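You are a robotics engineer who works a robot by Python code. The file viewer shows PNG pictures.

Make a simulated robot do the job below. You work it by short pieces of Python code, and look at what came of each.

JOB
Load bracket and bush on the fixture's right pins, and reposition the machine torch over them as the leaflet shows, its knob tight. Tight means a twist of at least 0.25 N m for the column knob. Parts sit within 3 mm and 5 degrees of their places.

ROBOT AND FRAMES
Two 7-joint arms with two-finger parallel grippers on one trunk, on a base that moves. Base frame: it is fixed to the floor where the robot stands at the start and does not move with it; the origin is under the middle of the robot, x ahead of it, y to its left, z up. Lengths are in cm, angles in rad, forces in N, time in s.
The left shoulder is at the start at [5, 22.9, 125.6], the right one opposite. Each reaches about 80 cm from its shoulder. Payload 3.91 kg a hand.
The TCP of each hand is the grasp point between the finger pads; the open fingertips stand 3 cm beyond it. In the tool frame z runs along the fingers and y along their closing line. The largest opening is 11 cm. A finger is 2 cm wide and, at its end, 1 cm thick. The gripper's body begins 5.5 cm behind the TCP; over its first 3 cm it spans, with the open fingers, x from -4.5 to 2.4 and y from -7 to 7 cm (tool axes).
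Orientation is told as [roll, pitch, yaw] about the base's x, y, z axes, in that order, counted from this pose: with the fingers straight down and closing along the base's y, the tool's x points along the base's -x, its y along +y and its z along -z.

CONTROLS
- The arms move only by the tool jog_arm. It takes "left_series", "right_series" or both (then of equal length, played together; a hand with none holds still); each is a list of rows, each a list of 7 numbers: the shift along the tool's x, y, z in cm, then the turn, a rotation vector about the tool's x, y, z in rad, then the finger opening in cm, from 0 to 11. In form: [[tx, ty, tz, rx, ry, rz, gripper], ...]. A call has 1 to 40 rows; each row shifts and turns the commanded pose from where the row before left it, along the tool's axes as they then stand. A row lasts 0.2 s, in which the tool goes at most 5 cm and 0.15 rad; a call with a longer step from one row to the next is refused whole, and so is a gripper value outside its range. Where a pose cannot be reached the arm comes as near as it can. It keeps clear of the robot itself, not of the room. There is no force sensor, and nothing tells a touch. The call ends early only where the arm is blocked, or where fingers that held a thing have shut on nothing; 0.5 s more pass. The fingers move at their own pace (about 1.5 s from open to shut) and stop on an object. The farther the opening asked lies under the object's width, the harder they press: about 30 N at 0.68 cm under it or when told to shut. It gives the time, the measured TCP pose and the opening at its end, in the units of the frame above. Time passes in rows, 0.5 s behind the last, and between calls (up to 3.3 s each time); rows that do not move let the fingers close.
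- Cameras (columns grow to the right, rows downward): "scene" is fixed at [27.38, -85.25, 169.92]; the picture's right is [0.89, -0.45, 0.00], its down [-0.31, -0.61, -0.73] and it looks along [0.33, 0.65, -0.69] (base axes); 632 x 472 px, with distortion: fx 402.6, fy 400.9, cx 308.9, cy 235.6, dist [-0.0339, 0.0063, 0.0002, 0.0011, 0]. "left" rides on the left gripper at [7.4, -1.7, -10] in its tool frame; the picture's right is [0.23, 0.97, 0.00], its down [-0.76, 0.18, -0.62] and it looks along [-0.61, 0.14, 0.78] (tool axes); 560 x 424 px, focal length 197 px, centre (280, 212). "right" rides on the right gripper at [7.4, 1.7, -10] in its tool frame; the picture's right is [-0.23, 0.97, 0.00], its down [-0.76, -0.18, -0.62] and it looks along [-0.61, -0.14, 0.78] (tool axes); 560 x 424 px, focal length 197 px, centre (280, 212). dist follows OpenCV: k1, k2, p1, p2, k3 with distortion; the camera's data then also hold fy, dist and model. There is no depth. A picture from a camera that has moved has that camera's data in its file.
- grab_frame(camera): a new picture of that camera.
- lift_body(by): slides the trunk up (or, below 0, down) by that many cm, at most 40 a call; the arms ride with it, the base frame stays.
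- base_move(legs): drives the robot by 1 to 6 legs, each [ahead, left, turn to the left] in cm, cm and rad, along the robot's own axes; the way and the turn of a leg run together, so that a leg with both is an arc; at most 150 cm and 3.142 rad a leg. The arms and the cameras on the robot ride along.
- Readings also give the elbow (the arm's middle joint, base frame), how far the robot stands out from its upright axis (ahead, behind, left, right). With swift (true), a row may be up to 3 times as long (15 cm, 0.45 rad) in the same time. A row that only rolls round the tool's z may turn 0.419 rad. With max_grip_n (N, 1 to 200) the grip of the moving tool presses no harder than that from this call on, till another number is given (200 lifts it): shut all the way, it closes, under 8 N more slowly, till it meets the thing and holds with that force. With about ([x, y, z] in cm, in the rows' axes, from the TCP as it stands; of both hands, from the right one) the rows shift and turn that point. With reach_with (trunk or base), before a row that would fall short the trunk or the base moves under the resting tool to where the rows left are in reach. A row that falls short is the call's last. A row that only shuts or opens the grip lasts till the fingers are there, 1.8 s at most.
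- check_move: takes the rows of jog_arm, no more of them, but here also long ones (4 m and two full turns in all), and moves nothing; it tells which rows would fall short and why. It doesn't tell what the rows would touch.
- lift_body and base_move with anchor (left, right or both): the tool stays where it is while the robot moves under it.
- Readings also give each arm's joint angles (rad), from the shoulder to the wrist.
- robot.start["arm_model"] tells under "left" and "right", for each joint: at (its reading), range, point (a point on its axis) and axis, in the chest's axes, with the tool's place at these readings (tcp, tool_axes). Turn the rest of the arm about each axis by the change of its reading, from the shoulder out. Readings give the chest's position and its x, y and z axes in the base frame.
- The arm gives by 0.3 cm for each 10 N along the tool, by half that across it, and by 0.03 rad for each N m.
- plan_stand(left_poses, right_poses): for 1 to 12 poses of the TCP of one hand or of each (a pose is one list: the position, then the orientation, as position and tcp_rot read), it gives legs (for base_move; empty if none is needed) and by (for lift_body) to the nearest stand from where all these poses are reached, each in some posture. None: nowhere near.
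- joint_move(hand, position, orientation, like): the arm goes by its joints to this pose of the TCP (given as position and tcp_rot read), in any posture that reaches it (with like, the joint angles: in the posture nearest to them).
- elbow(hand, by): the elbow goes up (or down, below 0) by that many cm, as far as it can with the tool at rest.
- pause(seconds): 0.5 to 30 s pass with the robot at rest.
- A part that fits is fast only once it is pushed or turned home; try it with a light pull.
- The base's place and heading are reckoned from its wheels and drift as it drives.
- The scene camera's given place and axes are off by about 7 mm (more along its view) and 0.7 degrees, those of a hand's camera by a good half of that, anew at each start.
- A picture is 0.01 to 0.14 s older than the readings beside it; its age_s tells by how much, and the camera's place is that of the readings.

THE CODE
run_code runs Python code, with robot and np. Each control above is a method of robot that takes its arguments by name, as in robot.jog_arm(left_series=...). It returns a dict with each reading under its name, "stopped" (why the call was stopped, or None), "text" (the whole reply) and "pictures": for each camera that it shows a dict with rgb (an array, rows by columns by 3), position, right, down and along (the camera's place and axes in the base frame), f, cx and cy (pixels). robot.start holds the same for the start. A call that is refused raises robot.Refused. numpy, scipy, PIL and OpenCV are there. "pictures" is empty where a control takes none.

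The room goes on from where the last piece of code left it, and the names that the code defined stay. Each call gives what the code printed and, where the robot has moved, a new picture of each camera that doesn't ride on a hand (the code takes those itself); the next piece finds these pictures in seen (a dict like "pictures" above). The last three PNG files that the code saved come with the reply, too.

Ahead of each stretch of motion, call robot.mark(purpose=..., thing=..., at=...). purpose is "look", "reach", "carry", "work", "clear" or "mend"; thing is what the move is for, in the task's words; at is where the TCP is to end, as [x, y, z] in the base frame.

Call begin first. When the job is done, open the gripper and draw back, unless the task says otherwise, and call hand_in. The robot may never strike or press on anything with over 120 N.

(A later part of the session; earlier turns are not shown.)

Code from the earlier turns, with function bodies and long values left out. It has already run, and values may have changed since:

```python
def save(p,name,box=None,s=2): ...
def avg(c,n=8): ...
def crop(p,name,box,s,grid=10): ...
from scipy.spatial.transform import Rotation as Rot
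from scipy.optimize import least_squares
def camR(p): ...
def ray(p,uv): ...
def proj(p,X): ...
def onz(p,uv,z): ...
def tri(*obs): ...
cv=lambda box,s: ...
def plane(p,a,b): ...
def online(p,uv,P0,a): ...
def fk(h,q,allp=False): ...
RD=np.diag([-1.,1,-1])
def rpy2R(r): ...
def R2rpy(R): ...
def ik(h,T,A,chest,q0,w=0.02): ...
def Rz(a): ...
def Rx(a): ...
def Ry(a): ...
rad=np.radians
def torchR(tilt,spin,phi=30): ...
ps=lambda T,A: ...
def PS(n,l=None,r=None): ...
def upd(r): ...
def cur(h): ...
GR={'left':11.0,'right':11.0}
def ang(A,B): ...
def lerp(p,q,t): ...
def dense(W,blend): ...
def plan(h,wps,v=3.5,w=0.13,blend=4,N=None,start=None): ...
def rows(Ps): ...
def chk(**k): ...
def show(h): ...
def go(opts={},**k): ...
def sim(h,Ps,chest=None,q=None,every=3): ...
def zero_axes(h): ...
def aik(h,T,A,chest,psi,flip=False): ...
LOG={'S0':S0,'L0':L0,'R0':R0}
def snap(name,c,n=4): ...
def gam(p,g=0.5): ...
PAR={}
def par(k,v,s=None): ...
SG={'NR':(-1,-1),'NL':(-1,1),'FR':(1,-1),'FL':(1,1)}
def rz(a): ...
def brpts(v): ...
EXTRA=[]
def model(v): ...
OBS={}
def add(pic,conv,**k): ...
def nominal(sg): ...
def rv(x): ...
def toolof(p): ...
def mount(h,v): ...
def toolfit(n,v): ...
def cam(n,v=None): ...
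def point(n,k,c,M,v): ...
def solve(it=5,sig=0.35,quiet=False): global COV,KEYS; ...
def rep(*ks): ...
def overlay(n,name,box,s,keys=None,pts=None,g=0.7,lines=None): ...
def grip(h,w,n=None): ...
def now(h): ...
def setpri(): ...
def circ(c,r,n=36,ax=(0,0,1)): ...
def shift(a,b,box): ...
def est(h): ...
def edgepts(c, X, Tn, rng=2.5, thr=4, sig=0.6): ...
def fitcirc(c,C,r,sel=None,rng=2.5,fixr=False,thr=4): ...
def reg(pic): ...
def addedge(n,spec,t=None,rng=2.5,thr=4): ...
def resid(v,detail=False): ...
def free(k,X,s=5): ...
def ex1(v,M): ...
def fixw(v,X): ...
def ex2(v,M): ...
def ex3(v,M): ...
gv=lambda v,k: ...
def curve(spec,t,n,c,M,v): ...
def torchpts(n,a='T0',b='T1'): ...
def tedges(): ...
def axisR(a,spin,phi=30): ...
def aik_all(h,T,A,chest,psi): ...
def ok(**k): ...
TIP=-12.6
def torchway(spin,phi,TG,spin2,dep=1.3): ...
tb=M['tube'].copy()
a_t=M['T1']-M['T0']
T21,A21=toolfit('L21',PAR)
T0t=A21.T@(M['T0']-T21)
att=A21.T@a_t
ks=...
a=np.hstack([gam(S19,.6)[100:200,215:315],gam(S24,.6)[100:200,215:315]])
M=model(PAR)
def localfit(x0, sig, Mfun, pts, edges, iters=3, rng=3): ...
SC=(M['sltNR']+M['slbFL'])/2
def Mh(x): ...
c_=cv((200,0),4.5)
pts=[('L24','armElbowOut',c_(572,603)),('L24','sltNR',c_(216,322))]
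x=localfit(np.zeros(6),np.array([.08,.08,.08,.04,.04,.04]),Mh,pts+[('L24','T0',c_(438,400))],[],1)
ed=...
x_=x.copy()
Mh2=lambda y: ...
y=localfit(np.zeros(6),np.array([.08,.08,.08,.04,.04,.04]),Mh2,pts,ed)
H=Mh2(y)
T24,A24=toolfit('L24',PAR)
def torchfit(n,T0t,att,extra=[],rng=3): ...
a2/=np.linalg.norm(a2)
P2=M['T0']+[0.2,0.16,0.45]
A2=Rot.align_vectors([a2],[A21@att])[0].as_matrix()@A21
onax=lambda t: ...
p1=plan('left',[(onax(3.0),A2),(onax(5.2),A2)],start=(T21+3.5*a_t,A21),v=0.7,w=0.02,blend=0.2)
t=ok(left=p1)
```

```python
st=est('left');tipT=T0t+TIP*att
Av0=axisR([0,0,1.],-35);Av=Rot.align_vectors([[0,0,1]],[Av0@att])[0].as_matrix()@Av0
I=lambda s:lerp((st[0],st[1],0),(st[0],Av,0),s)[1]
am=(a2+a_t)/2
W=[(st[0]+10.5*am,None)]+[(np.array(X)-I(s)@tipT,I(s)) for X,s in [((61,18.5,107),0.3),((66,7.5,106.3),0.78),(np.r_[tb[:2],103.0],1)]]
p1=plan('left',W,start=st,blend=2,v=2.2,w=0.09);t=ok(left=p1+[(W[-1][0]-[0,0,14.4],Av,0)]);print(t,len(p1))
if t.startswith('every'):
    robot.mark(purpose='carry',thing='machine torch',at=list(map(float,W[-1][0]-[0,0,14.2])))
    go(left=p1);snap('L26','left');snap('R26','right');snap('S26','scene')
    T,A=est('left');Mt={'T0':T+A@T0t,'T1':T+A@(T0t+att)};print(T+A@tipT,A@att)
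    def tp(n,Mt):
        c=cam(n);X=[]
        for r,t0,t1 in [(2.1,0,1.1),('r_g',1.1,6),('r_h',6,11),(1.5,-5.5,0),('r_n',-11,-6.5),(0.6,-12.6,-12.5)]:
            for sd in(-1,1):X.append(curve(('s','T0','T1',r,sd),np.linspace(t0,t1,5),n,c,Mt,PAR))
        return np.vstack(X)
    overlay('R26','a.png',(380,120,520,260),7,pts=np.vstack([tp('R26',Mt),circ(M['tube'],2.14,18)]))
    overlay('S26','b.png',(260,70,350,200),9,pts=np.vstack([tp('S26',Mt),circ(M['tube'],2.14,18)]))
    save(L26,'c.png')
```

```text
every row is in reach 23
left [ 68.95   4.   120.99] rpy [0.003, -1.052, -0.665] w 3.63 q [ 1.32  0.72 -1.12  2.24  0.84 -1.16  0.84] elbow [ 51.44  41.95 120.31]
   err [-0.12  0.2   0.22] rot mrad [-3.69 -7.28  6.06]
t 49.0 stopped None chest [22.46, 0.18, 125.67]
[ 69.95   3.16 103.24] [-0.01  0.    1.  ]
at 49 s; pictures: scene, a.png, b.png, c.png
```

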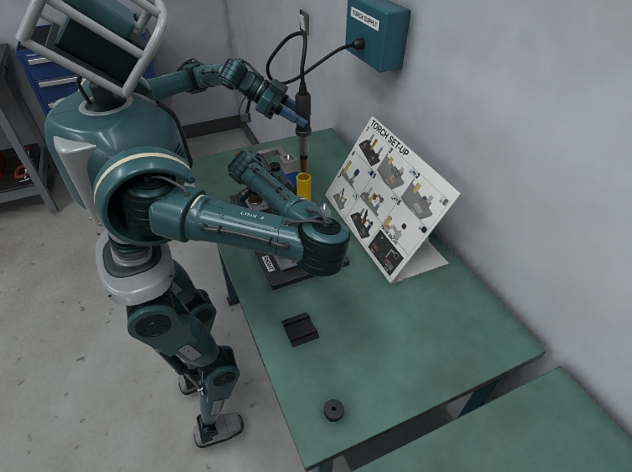

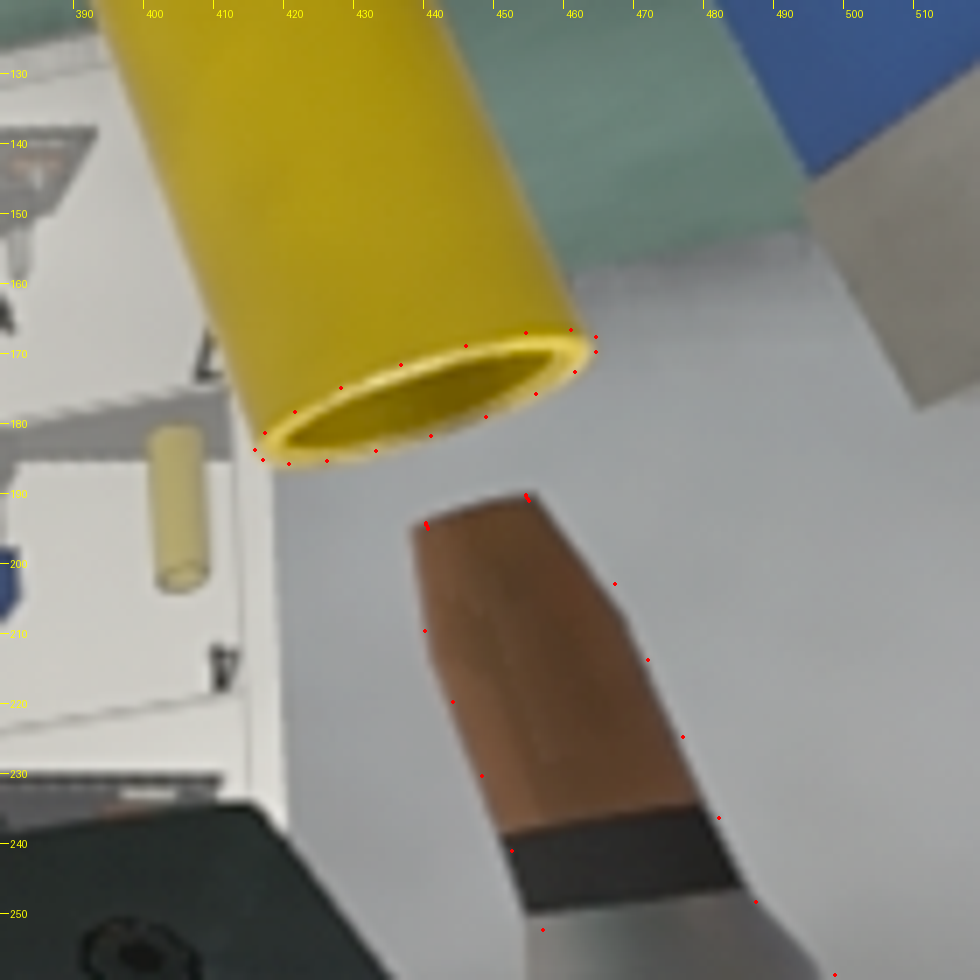

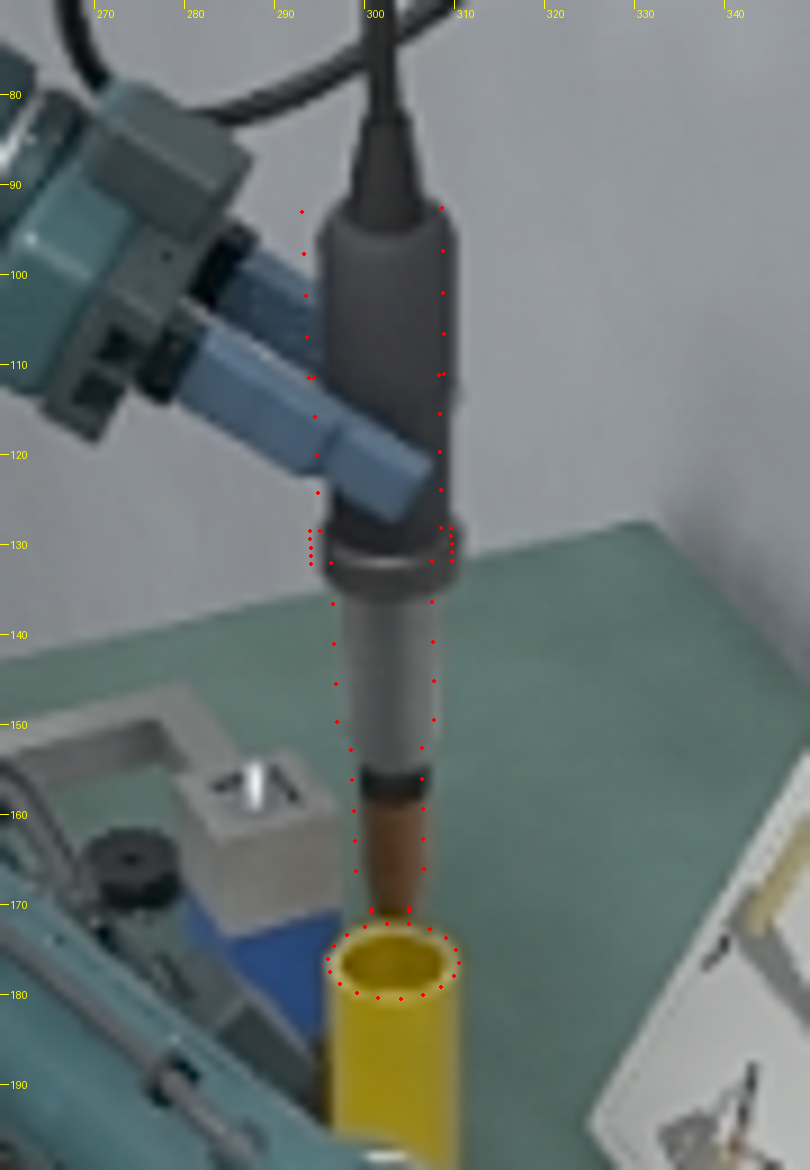

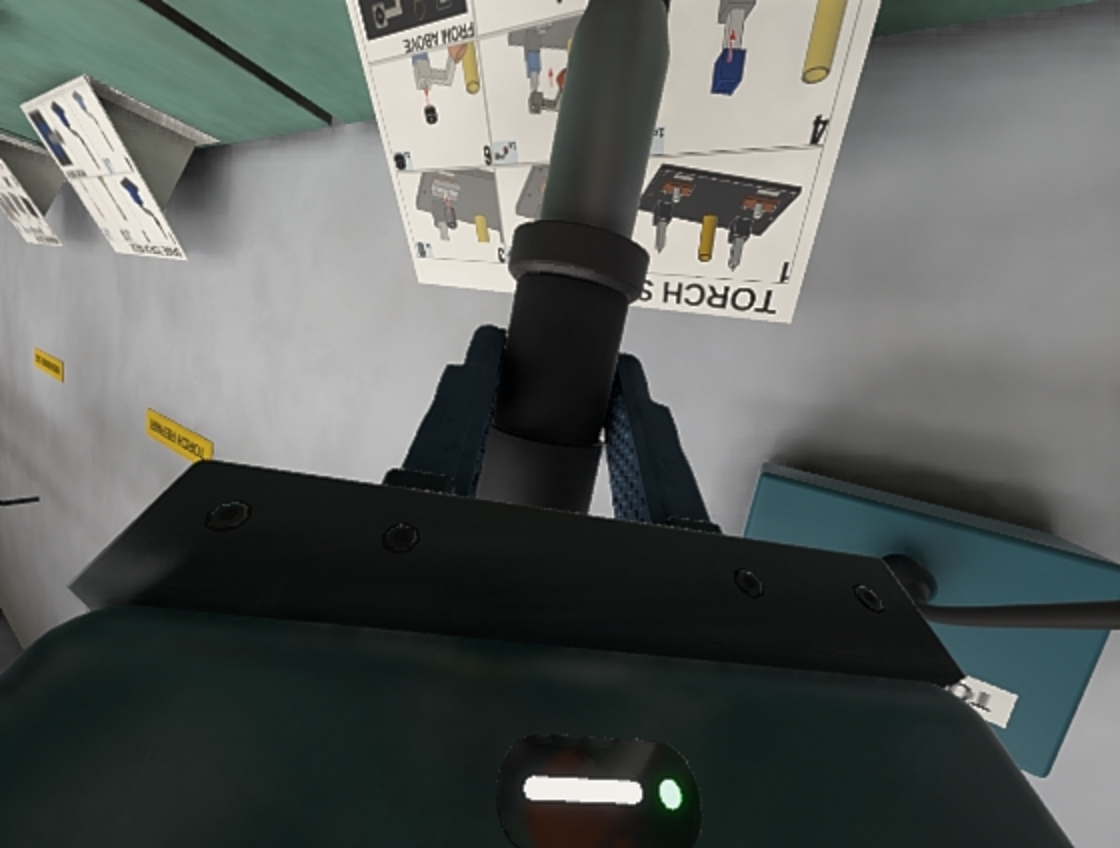

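```python
def transfer(a,b,keys=None,hw=7):
    # copy point observations from picture a to a nearly equal picture b
    reg(b)
    for k,u in OBS[a].items():
        if k.startswith('f_') or (keys and k not in keys):continue
        x,y=int(u[0]),int(u[1]);box=(max(x-hw,0),max(y-hw,0),min(x+hw+1,559),min(y+hw+1,423));s=shift(LOG[a],LOG[b],box)
        if s is not None and np.abs(s).max()<5:OBS[b][k]=u+s
transfer('R19','R26',[k for k in OBS['R19'] if k[:2] not in('sl','sp')])
addedge('R26',('c','tube','rt'),rad(20)+np.linspace(-1.4,1.4,9),rng=1.5)
reg('L26');setpri();solve(3);M=model(PAR)
T,A=toolfit('L26',PAR)
def Mt_(x):
    p=T+A@T0t+x[:3];a=A@att+[x[3],x[4],0];a/=np.linalg.norm(a);return {'T0':p,'T1':p+a}
ed=[('R26',('s','T0','T1','r_n',sd),np.linspace(-10.3,-7.2,6)) for sd in(-1,1)]+[('S26',('s','T0','T1',r,sd),np.linspace(t0,t1,k)) for sd in(-1,1) for r,t0,t1,k in[('r_n',-10.3,-7.2,4),('r_h',8,10,3),(1.5,-4.5,-1.5,3)]]
ed+=[('L26',('s','T0','T1',r,sd),np.linspace(t0,t1,k)) for sd in(-1,1) for r,t0,t1,k in[('r_g',1.8,2.8,3),(1.5,-4.5,-1,4)]]+[('L26',('a','T0','T1',6.0,'r_g'),np.linspace(-1,1,4))]
x=localfit(np.zeros(5),np.array([.3,.3,.2,.03,.03]),Mt_,[],ed);m=Mt_(x);at2=m['T1']-m['T0']
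print(m['T0'],np.round(at2,4).tolist(),m['T0']+TIP*at2,M['tube'])
T0t2=A.T@(m['T0']-T);att2=A.T@at2;print(T0t2,T0t,np.round(att2,4).tolist())
```

```text
rms 0.313 outliers [('R2', 'scrL', array([1.34, 0.08])), ('R2', 'studL', array([0.87, 1.16])), ('R17', 'cbNR', array([-0.15,  1.18]))]
fit [0.2191, -0.0977, 0.0774, 0.0098, -0.0124] sd [0.0175, 0.0132, 0.0151, 0.0029, 0.0026] med 0.38 max 1.78 53
[ 70.09   3.1  115.92] [0.0035, -0.0091, 1.0] [ 70.04   3.22 103.32] [ 69.92   2.98 101.39]
[3.67 0.01 3.81] [ 3.86 -0.05  3.64] [-0.872, -0.0038, -0.4895]
at 49 s; pictures: none, as the robot has not moved
```

```python
d=np.array([-0.08,-0.17,0]);Te=T+d-[0,0,14.55]
p1=plan('left',[(T+d-[0,0,1.5],None),(Te,None)],start=(T,A),v=1.4,blend=1);t=ok(left=p1);print(t,len(p1))
if t.startswith('every'):
    robot.mark(purpose='carry',thing='machine torch',at=list(map(float,Te)))
    go(left=p1);snap('L27','left');snap('R27','right');snap('S27','scene')
    overlay('L27','a.png',(0,0,560,280),2.6,g=.6,keys=ks)
    crop(gam(S27,.7),'b.png',(210,20,400,230),5);crop(gam(R27,.7),'c.png',(340,60,560,424),3)
```

```text
every row is in reach 14
left [ 69.04   3.86 106.63] rpy [0.002, -1.054, -0.665] w 3.64 q [ 0.98  0.75 -1.28  2.2   0.39 -0.93  0.9 ] elbow [ 47.82  42.71 112.72]
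   err [0.21 0.03 0.18] rot mrad [-2.03 -2.24 -0.59]
t 52.0 stopped None chest [22.38, 0.08, 125.55]
at 52 s; pictures: scene, a.png, b.png, c.png
```

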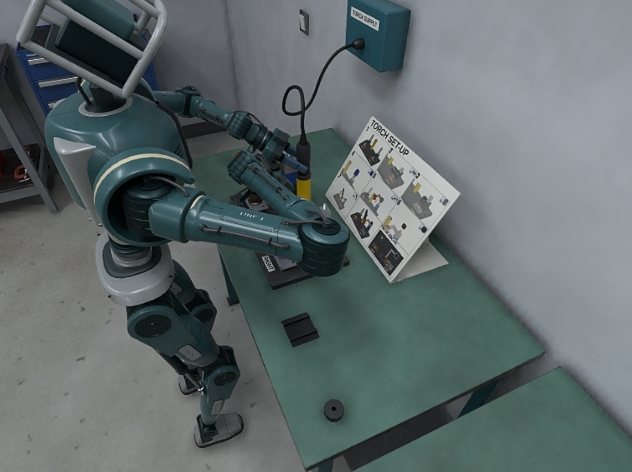

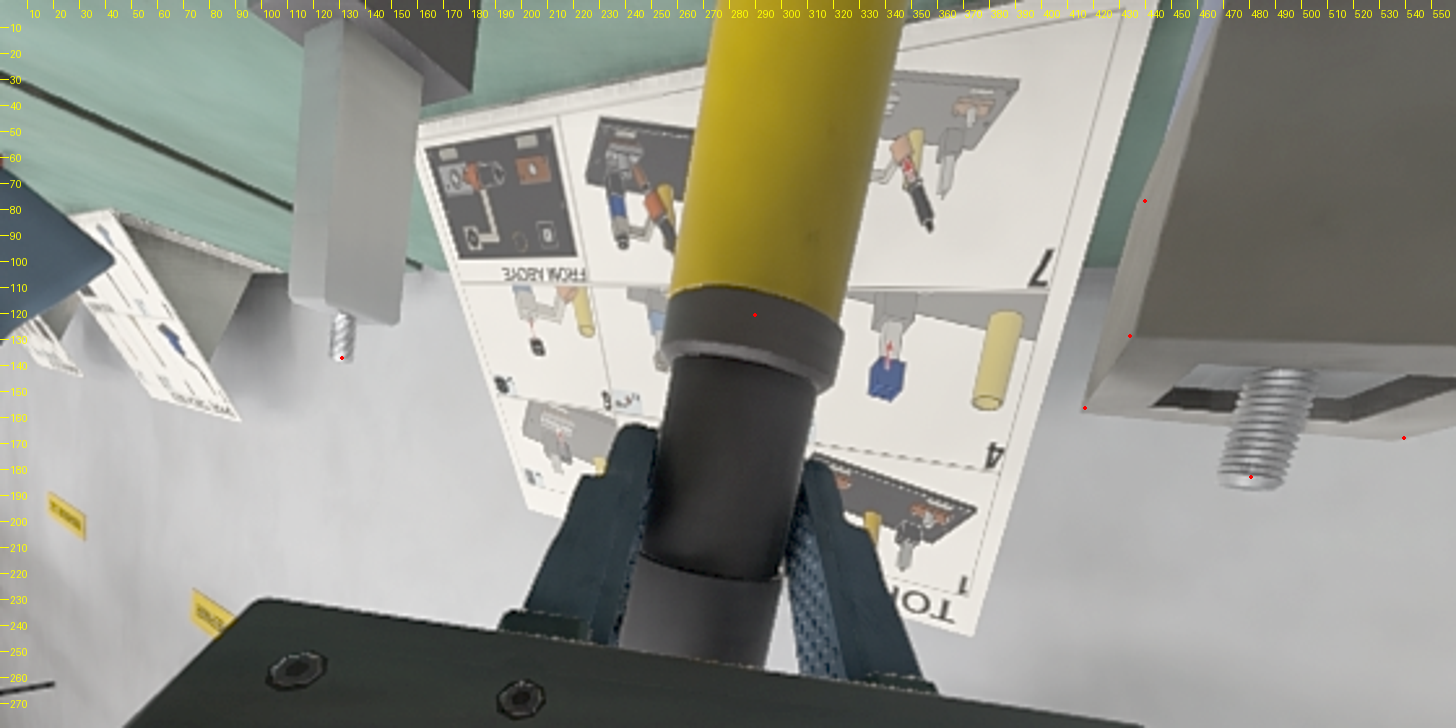

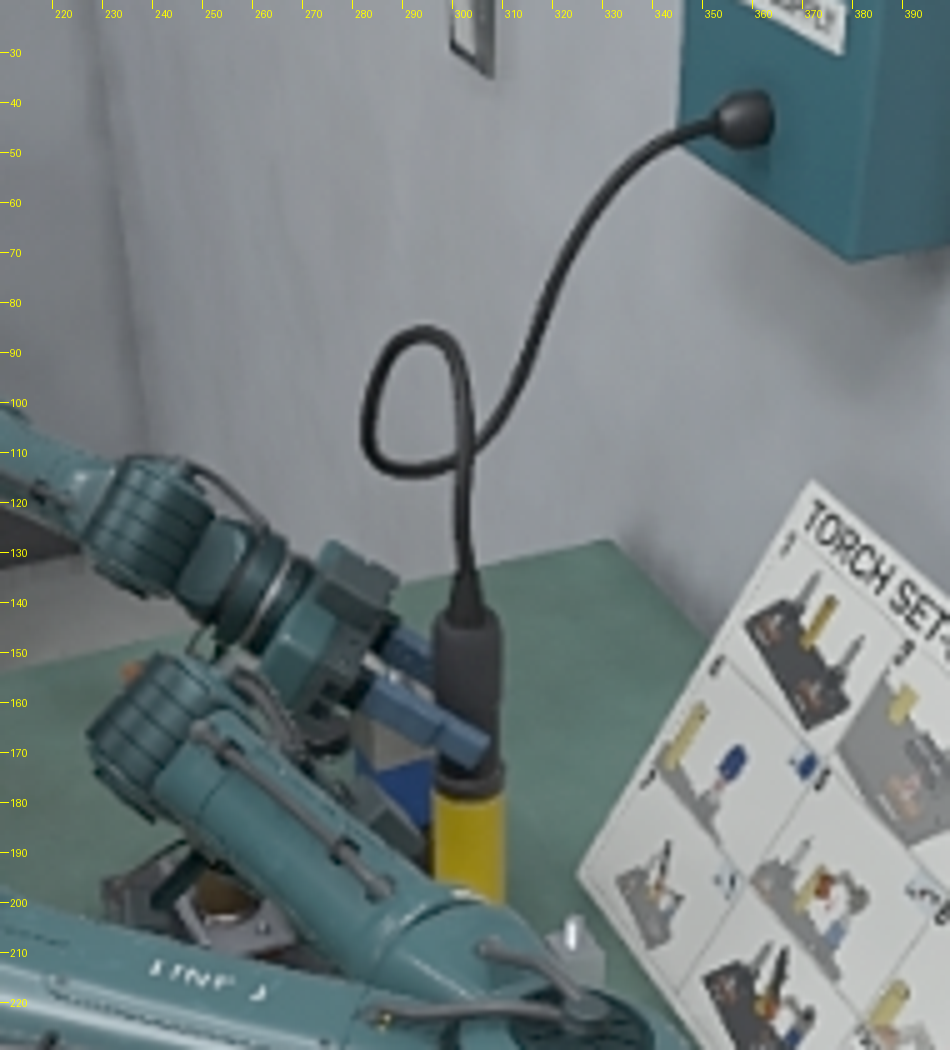

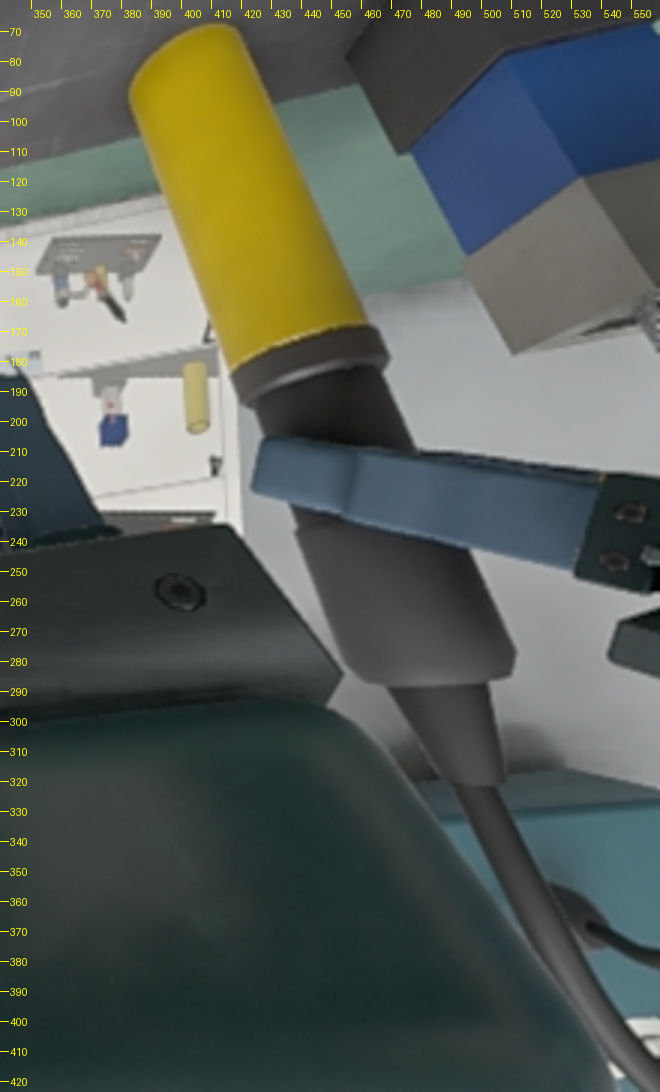

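```python
add('L27',cv((0,0),2.6),studR=(341,360),studL=(1249,483),RbtFL=(473,92),RctFL=(401,324),RctNR=(288,297))
setpri();solve(3);M=model(PAR);rep('zs','zcol','Y','xc','fa')
cS=cam('S27')
for u in [(301,95),(294,86),(285,93),(283,106),(292,114),(304,109),(316,92)]:
    o,d=ray(cS,u);print(u,[o+d*(y-o[1])/d[1] for y in (5,10,15,20,25)])
for u in [(497,321),(525,372),(558,410)]:
    Sd=np.vstack([np.linspace(a,b,20) for a,b in [((302.5,135),(302.5,108)),((302.5,108),(301,93)),((301,93),(294,86))]])
    res=[tri((cam('R27'),u),(cS,s)) for s in Sd];i=np.argmin([np.abs(e).sum() for X,e in res]);print(u,Sd[i],res[i][0])
T27,A27=toolfit('L27',PAR)
FY=PAR['fa'];Ah=Rz(FY)@Ry(-rad(22))@RD
G=fixw(PAR,(2.3,21.5,12.5));Th=G-2.0*Ah[:,2];print(G,Th)
GR['left']=6.4
p1=plan('left',[(T27-6*A27[:,2],None),(Th-6*Ah[:,2]+[0,-3,1.2],lerp((T27,A27,0),(T27,Ah,0),0.9)[1],5),(Th-6*Ah[:,2],Ah,4.6)],start=(T27,A27),blend=[2.5,3],v=3,w=0.11)
t=ok(left=p1+[(X,Ah,4) for X in [Th,Th+[0,0,7],Th+[-2,13,7]]]);print(t,len(p1))
if t.startswith('every'):
    robot.mark(purpose='clear',thing='machine torch',at=list(map(float,T27-6*A27[:,2])))
    grip('left',6.4)
    robot.mark(purpose='reach',thing='torch holder arm',at=list(map(float,Th)))
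    go(left=p1);snap('L28','left');snap('R28','right');snap('S28','scene')
    overlay('L28','a.png',(60,0,460,280),3.8,g=.7,keys=ks)
```

```text
rms 0.317 outliers [('R2', 'scrL', array([1.32, 0.07])), ('R2', 'studL', array([0.98, 1.24])), ('R17', 'cbNR', array([-0.14,  1.17])), ('L27', 'RctFL', array([-1.21,  0.27]))]
zs=15.817(0.023) zcol=14.122(0.020) Y=12.996(0.008) xc=7.017(0.014) fa=-0.056(0.001)
(301, 95) [array([ 70.53,   5.  , 125.55]), array([ 72.9 ,  10.  , 123.07]), array([ 75.26,  15.  , 120.58]), array([ 77.63,  20.  , 118.1 ]), array([ 80.  ,  25.  , 115.62])]
(294, 86) [array([ 68.64,   5.  , 128.3 ]), array([ 70.9 ,  10.  , 125.98]), array([ 73.16,  15.  , 123.65]), array([ 75.43,  20.  , 121.32]), array([ 77.69,  25.  , 118.99])]
(285, 93) [array([ 66.1,   5. , 127. ]), array([ 68.22,  10.  , 124.6 ]), array([ 70.35,  15.  , 122.19]), array([ 72.47,  20.  , 119.79]), array([ 74.59,  25.  , 117.39])]
(283, 106) [array([ 65.38,   5.  , 123.68]), array([ 67.46,  10.  , 121.09]), array([ 69.54,  15.  , 118.51]), array([ 71.62,  20.  , 115.92]), array([ 73.7 ,  25.  , 113.34])]
(292, 114) [array([ 67.81,   5.  , 120.9 ]), array([ 70.03,  10.  , 118.16]), array([ 72.24,  15.  , 115.42]), array([ 74.46,  20.  , 112.68]), array([ 76.68,  25.  , 109.94])]
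(304, 109) [array([ 71.32,   5.  , 121.51]), array([ 73.74,  10.  , 118.81]), array([ 76.15,  15.  , 116.1 ]), array([ 78.56,  20.  , 113.39]), array([ 80.97,  25.  , 110.69])]
(316, 92) [array([ 74.86,   5.  , 125.46]), array([ 77.47,  10.  , 122.98]), array([ 80.08,  15.  , 120.49]), array([ 82.69,  20.  , 118.  ]), array([ 85.3 ,  25.  , 115.52])]
(497, 321) [302.5 135. ] [ 69.67   2.75 115.36]
(525, 372) [302.5  119.37] [ 70.21   3.61 119.39]
(558, 410) [302.34 106.42] [ 70.92   5.13 122.27]
[ 65.19  21.24 100.55] [ 64.44  21.28 102.4 ]
every row is in reach 13
left [ 69.1    3.69 106.46] rpy [-0.003, -1.047, -0.661] w 6.44 q [ 0.98  0.75 -1.28  2.19  0.4  -0.93  0.9 ] elbow [ 47.88  42.52 112.9 ]
t 52.8 None
left [ 62.23  21.1  107.7 ] rpy [0.01, -0.378, -0.059] w 4.65 q [ 1.16  1.03 -1.12  2.33  1.13 -1.64  1.14] elbow [ 43.78  48.77 119.18]
   err [ 0.03 -0.31 -0.26] rot mrad [9.61 5.43 0.56]
t 55.7 stopped None chest [22.4, 0.08, 125.6]
at 56 s; pictures: scene, a.png
```

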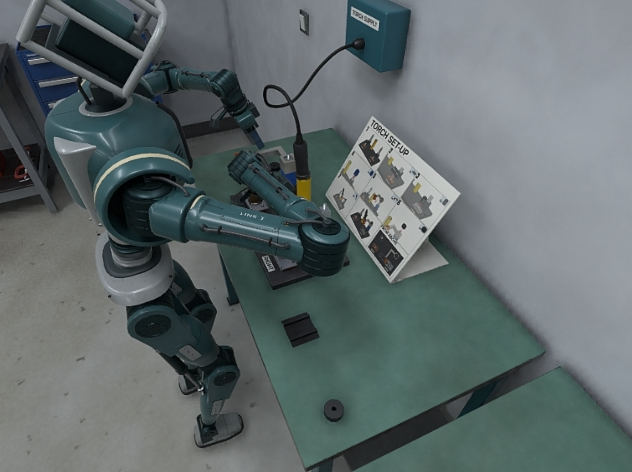

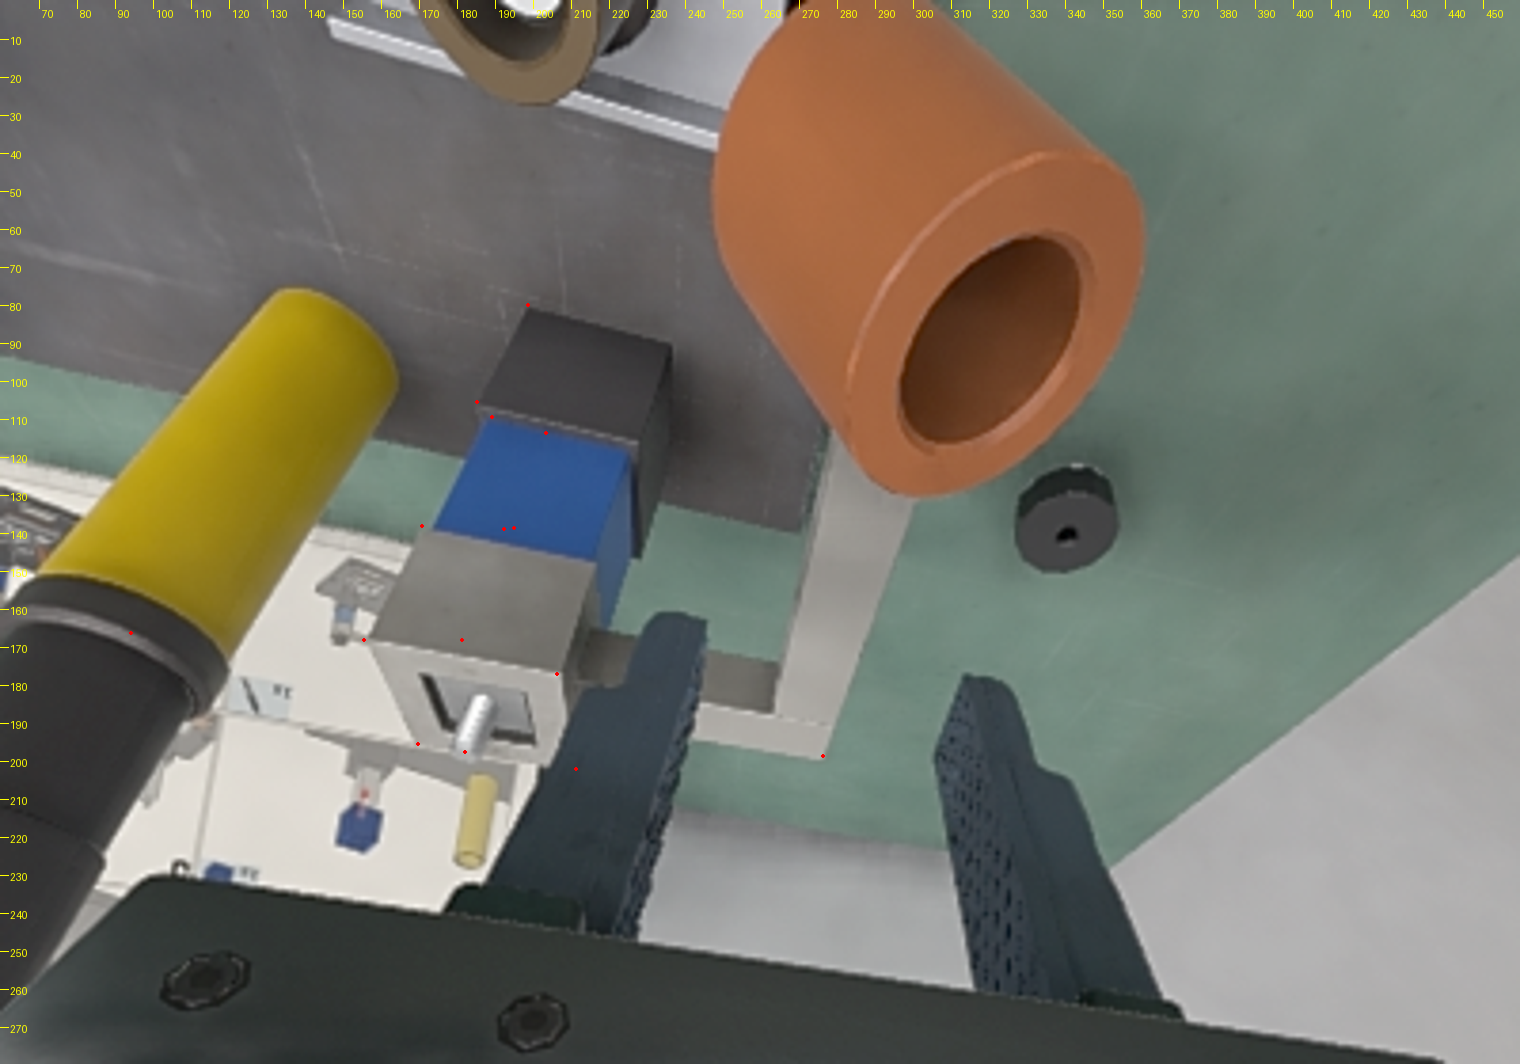

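```python
for k,v,s in [('hh',4,0.2),('hw',0.8,0.2),('hd',1.0,0.3),('hbh',2,0.3),('hy',8.5,0.5),('ccx',-12,0.2),('ccy',9.6,0.5),('ccz',0.2,0.5),('cca',rad(31),0.03),('r_ci',1.55,0.2)]:par(k,v,s)
def holder(v):
    hs,hw,hd,hy=v['hs'],v['hw'],v['hd'],v['hy'];H={'top':(0,0,0),'bot':(0,0,-v['hh'])}
    for k,(a,b) in SG.items():H['slt'+k]=(a*hs,b*hs,0);H['slb'+k]=(a*hs,b*hs,-v['hh'])
    H.update(armElbowOut=(hw,hy+hw,-hd),armElbowOutB=(hw,hy+hw,-hd-v['hbh']),armIn=(-hw,hy-hw,-hd),armInB=(-hw,hy-hw,-hd-v['hbh']),barO=(-9,hy+hw,-hd),barI=(-9,hy-hw,-hd),barIB=(-9,hy-hw,-hd-v['hbh']),shO=(hw,hs,-hd),shI=(-hw,hs,-hd),shIB=(-hw,hs,-hd-v['hbh']))
    H['C0']=(v['ccx'],v['ccy'],v['ccz']);H['C1']=(v['ccx'],v['ccy']+np.sin(v['cca']),v['ccz']+np.cos(v['cca']));return H
HST={}
def hstate(name,side,pre):
    HST[name]=(side,pre)
    for i in range(6):par(name+str(i),0,[.1,.1,.03,.02,.02,.03][i])
def hpose(v,name):
    side,pre=HST[name];d=[v[name+str(i)] for i in range(6)]
    return fixw(v,np.array([v['xc'],side*v['Y'],v['zh']])+d[:3]),rz(v['fa'])@rv(d[3:])
def ex4(v,M):
    H=holder(v);X=np.array(list(H.values()))
    for name,(side,pre) in HST.items():
        o,R=hpose(v,name);M.update(zip([pre+k for k in H],X@R.T+o))
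EXTRA.append(ex4);hstate('HA',1,'');hstate('HB',1,'B')
add('L28',cv((60,0),3.8),LbbNR=(529,305),LbbNL=(672,344),LbtNR=(476,404),LbtNL=(639,441),LbtFL=(641,560),cFL=(800,535),knobL=(1067,536),studL=(465,752),spbNR=(487,418),spbNL=(629,455),BslbNR=(429,529),BslbNL=(596,563),BsltNR=(367,640),BsltNL=(561,674),BsltFR=(419,746),BarmElbowOut=(823,760),BarmIn=(773,713),BarmInB=(778,662),f_pp=(964,675),f_mp=(934,757),f_pm=(707,620))
add('L27',cv((0,0),2.6),BsltNR=(1131,338),BsltFR=(1080,412),BsltFL=(1402,442))
add('L20',cv((130,0),4),armElbowOutB=(922,538));add('L2',cv((220,0),5.5),armElbowOutB=(681,583))
add('R26',cv((380,120),7),BslbFR=(800,187),BsltFR=(918,410))
setpri();solve(4)
for sd in(-1,1):addedge('L28',('s','BC0','BC1','r_cl',sd),np.linspace(-3,-.5,4),rng=4)
addedge('L28',('a','BC0','BC1',-0.05,'r_cl'),np.linspace(1.7,4.6,9),rng=4)
addedge('L28',('l','BarmElbowOut','BbarO'),np.linspace(.1,.75,6));addedge('L28',('l','BarmIn','BbarI'),np.linspace(.3,.8,5),rng=1.5)
addedge('L28',('c','tubeb','rt'),rad(140)+np.linspace(-1.3,1.3,7),rng=2)
solve(4);M=model(PAR)
rep('hs','hh','hw','hd','hbh','hy','ccx','ccy','ccz','cca','zh','hsp',*['HA%d'%i for i in range(6)],*['HB%d'%i for i in range(6)])
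c=cam('L28')
overlay('L28','a.png',(130,0,380,220),5.5,g=.7,keys=['B'+k for k in holder(PAR)],pts=np.vstack([curve(('a','BC0','BC1',t,r),np.linspace(0,6.28,30),'L28',c,M,PAR) for t,r in[(0,'r_cl'),(-0.1,1.53),(-5.05,'r_cl')]]))
```

```text
rms 0.32 outliers [('R2', 'scrL', array([1.38, 0.05])), ('R2', 'slbFR', array([-0.48,  1.11])), ('R2', 'studL', array([0.95, 1.21])), ('L2', 'f_mp', array([-0.27,  1.26])), ('R7', 'RbbFR', array([-1.11, -0.05])), ('R17', 'cbNR', array([-0.14,  1.21])), ('L27', 'RctFL', array([-1.47,  0.32])), ('L27', 'BsltFR', array([ 1.73, -0.12])), ('L28', 'BslbNR', array([-1.18, -0.14]))]
rms 0.317 outliers [('R2', 'scrL', array([1.41, 0.05])), ('R2', 'slbFR', array([-0.5 ,  1.12])), ('R2', 'studL', array([0.98, 1.2 ])), ('L2', 'f_mp', array([-0.27,  1.25])), ('R7', 'RbbFR', array([-1.13, -0.04])), ('R17', 'cbNR', array([-0.14,  1.21])), ('L27', 'RctFL', array([-1.51,  0.33])), ('L27', 'BsltFR', array([ 1.42, -0.13])), ('L28', 'BslbNR', array([-1.33, -0.21]))]
hs=2.227(0.008) hh=3.961(0.023) hw=0.885(0.012) hd=0.955(0.042) hbh=1.896(0.032) hy=8.435(0.022) ccx=-11.970(0.046) ccy=9.522(0.046) ccz=0.302(0.076) cca=0.529(0.013) zh=14.502(0.029) hsp=2.057(0.019) HA0=-0.026(0.024) HA1=0.060(0.025) HA2=-0.000(0.024) HA3=-0.014(0.004) HA4=-0.015(0.005) HA5=0.008(0.004) HB0=0.005(0.025) HB1=0.056(0.012) HB2=0.000(0.024) HB3=-0.004(0.003) HB4=-0.009(0.003) HB5=0.009(0.003)
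at 56 s; pictures: a.png
```

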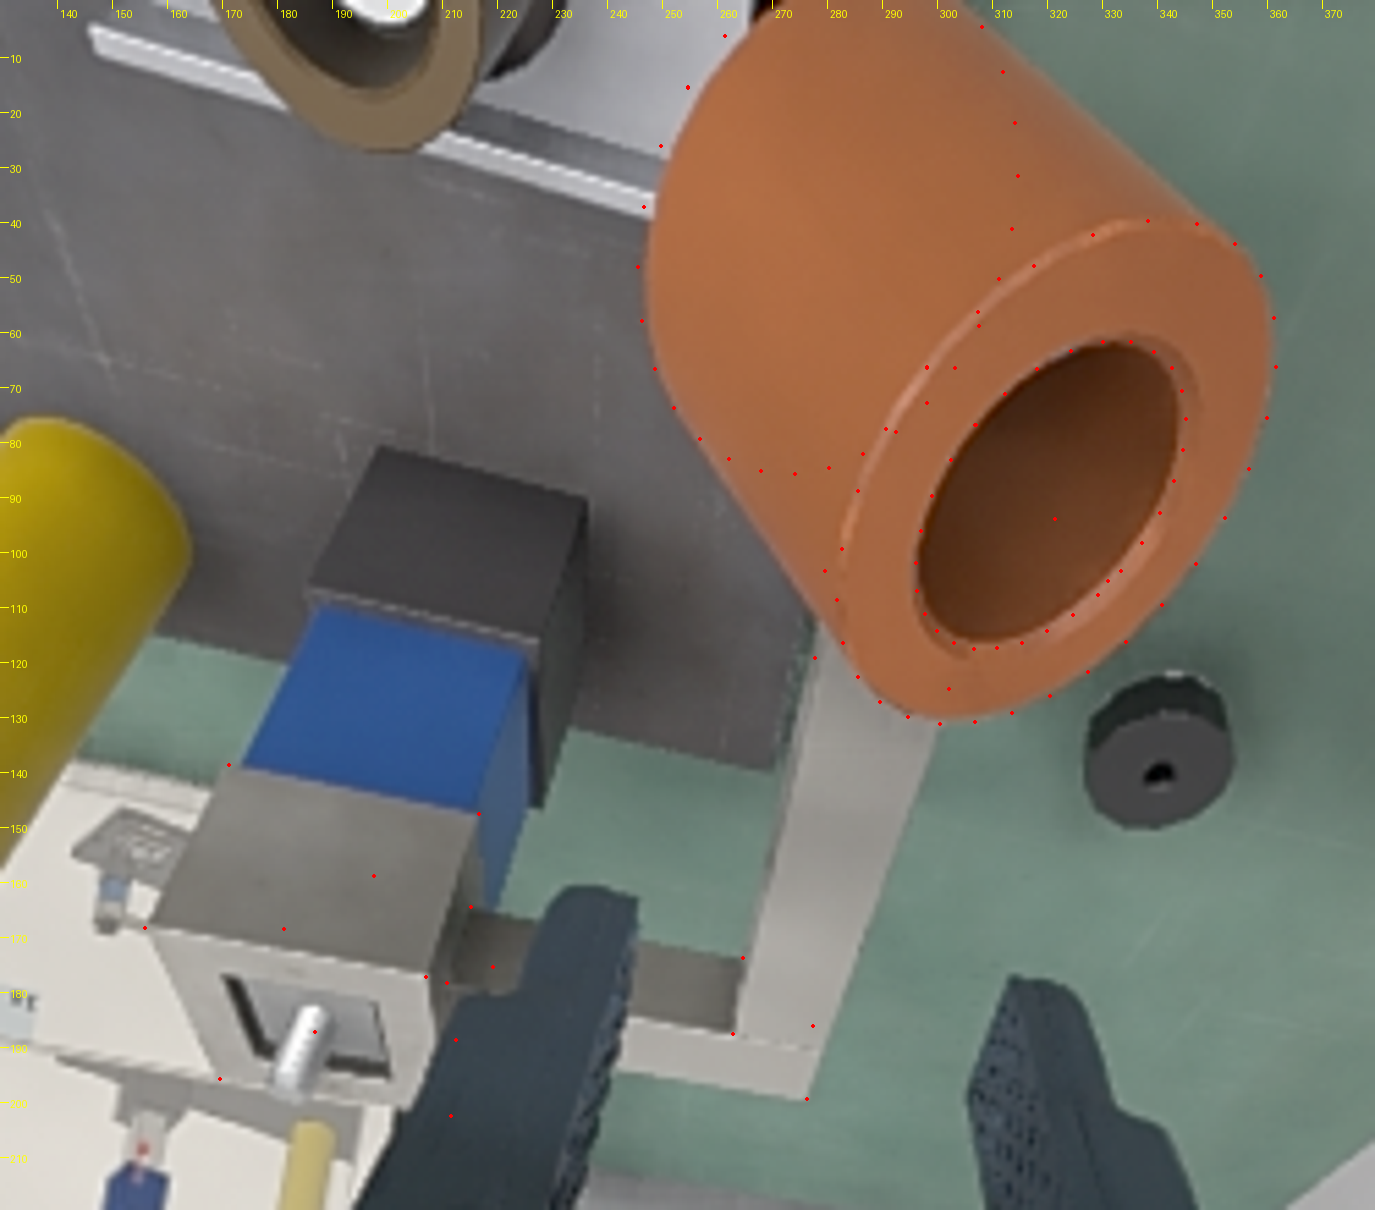

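```python
o,R=hpose(PAR,'HB');Ah=R@Ry(-rad(22))@RD;G=o+R@[-4.5,PAR['hy'],-1.9];Th=G-1.6*Ah[:,2]
st=toolfit('L28',PAR)
p1=plan('left',[(Th-3*Ah[:,2],Ah,4.2),(Th,Ah,3.8)],start=st,v=2,blend=2);t=ok(left=p1);print(t)
if t.startswith('every'):
    robot.mark(purpose='reach',thing='torch holder arm',at=list(map(float,Th)))
    go(left=p1);snap('L29','left')
    hk=['B'+k for k in holder(PAR)]
    overlay('L29','a.png',(60,0,460,280),3.8,g=.7,keys=hk+['LbbNR','LbbNL','LbtNR','LbtNL','LbtFL','cFL','knobL','studL'])
```

```text
every row is in reach
left [ 64.87  21.28 102.06] rpy [-0.004, -0.396, -0.045] w 3.91 q [ 1.06  1.01 -1.22  2.23  0.96 -1.48  1.11] elbow [ 43.41  48.05 117.74]
   err [0.13 0.08 0.01] rot mrad [ 0.49 -3.33  0.25]
t 57.3 stopped None chest [22.43, 0.06, 125.57]
at 57 s; pictures: scene, a.png
```

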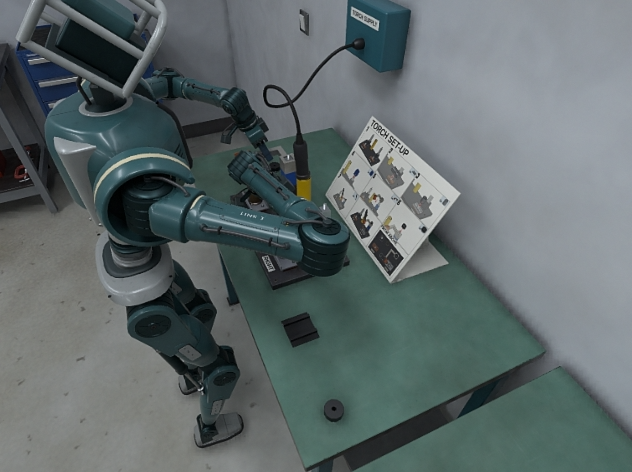

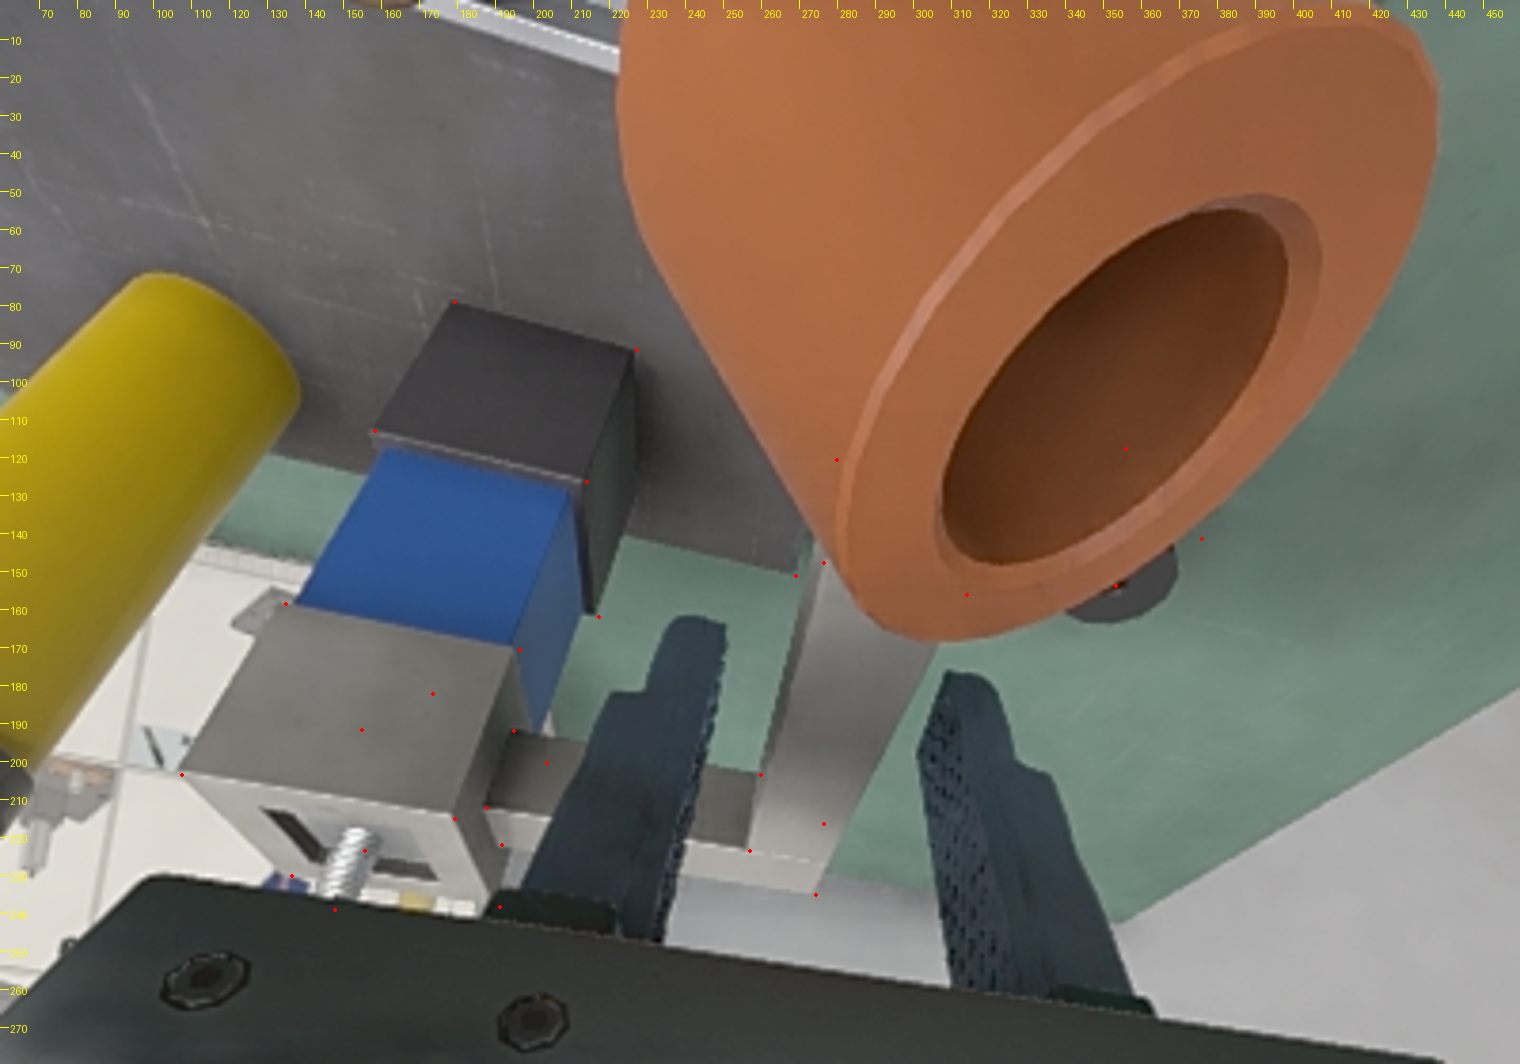

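```python
add('L29',cv((60,0),3.8),LbbNR=(453,299),LbbNL=(635,347),LbtNR=(370,431),LbtNL=(585,479),LbtFL=(596,617),cFL=(795,575),spbNR=(384,446),spbNL=(569,492),BslbNR=(288,603),BslbNL=(516,649),BsltNR=(180,771),BsltNL=(453,814),BsltFR=(288,873),BarmElbowOut=(812,895),BarmIn=(749,849),BarmInB=(758,772),BshI=(487,807),BshIB=(513,729))
def clampedges(n,pre='B'):
    addedge(n,('s',pre+'C0',pre+'C1','r_cl',-1),np.linspace(-3.5,-.5,4),rng=4)
    addedge(n,('s',pre+'C0',pre+'C1','r_cl',1),np.linspace(-3.5,-.5,4),rng=4)
    addedge(n,('a',pre+'C0',pre+'C1',-0.05,'r_cl'),np.linspace(2,4.3,8),rng=4)
clampedges('L29')
addedge('L29',('l','BarmElbowOut','BbarO'),np.linspace(.1,.85,6));addedge('L29',('l','BarmInB','BbarIB'),np.linspace(.2,.9,5),rng=1.5)
addedge('L29',('c','tubeb','rt'),rad(140)+np.linspace(-1.3,1.3,7),rng=2)
setpri();solve(4);M=model(PAR);T29,A29=toolfit('L29',PAR);o,R=hpose(PAR,'HB');rep(*['HB%d'%i for i in range(6)])
Ho,HR=A29.T@(o-T29),A29.T@R
print('bar in tool',Ho+HR@[-4.5,PAR['hy'],-1.9],'bar normal',np.round(HR[:,1],4).tolist())
grip('left',0);snap('L30','left')
for box in [(100,190,125,215),(168,203,190,225),(165,70,240,110),(300,100,400,150)]:print(shift(L29,L30,box))
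```

```text
rms 0.321 outliers [('R2', 'scrL', array([1.45, 0.04])), ('R2', 'slbFR', array([-0.45,  1.15])), ('R2', 'studL', array([0.98, 1.15])), ('L2', 'f_mp', array([-0.28,  1.23])), ('R17', 'cbNR', array([-0.15,  1.21])), ('L27', 'RctFL', array([-1.57,  0.39])), ('L27', 'BsltFR', array([ 1.35, -0.15])), ('L28', 'BslbNR', array([-1.15, -0.15])), ('L29', 'spbNR', array([1.12, 0.02])), ('L29', 'BslbNR', array([-1.36, -0.16]))]
HB0=0.011(0.021) HB1=0.062(0.011) HB2=-0.005(0.024) HB3=-0.005(0.003) HB4=-0.011(0.003) HB5=0.006(0.002)
bar in tool [ 0.07 -0.04  1.72] bar normal [-0.0011, 1.0, 0.0037]
left [ 64.85  21.27 102.08] rpy [-0.012, -0.393, -0.046] w 1.79 q [ 1.06  1.02 -1.21  2.23  0.97 -1.47  1.1 ] elbow [ 43.61  48.25 117.65]
t 58.1 None
[ 2.19 -0.6 ]
[ 0.78 -0.42]
[1.34 0.97]
[-2.01 -0.33]
at 58 s; pictures: scene
```

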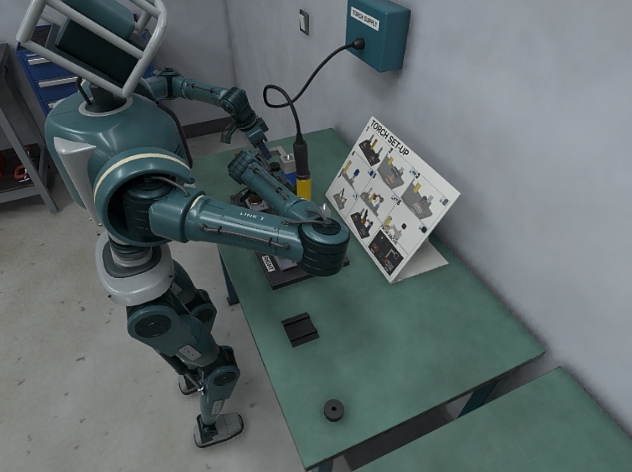

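```python
Rn=rz(PAR['fa']);An=Rn@HR.T
on=fixw(PAR,(PAR['xc'],PAR['Y']+0.03,PAR['zh']));Tn_=on-An@Ho;print(Tn_-T29)
robot.mark(purpose='carry',thing='torch holder arm',at=list(map(float,Tn_+[-2,14,7.5])))
p1=plan('left',[(Tn_+[0,0,0.5],An),(Tn_+[0,0,2.6],An)],start=(T29,A29),v=0.8,w=0.02,blend=0.2)
go(left=p1);snap('L31','left');snap('R31','right')
T,A=est('left');lag=np.linalg.norm(T-p1[-1][0]);print(lag)
crop(gam(L31,.7),'a.png',(60,0,460,280),3)
if lag<0.5:
    p2=plan('left',[(Tn_+[0,0,7.5],An),(Tn_+[-2,14,7.5],An)],start=p1[-1][:2],v=2.5,blend=1.5);t=ok(left=p2);print(t)
    if t.startswith('every'):
        go(left=p2);snap('L32','left');snap('R32','right');snap('S32','scene')
        crop(gam(L32,.7),'b.png',(0,0,460,280),3.3);crop(gam(R32,.7),'c.png',(370,10,560,200),6)
```

```text
[ 0.04 -0.    0.1 ]
left [ 64.79  21.29 104.84] rpy [-0.004, -0.382, -0.053] w 1.79 q [ 1.11  1.01 -1.17  2.23  1.05 -1.54  1.09] elbow [ 44.11  48.25 118.36]
   err [-0.03  0.04 -0.02] rot mrad [-6.63  1.9  -1.2 ]
t 59.7 stopped None chest [22.45, 0.05, 125.57]
0.07446262738904283
every row is in reach
left [ 62.83  35.28 109.65] rpy [-0.003, -0.385, -0.056] w 1.79 q [ 1.09  1.49 -1.01  2.21  1.35 -1.36  0.68] elbow [ 31.73  53.78 124.32]
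   err [ 0.01  0.03 -0.11] rot mrad [-5.86 -1.14 -3.83]
t 62.9 stopped None chest [22.46, 0.08, 125.57]
at 63 s; pictures: scene, a.png, b.png, c.png
```

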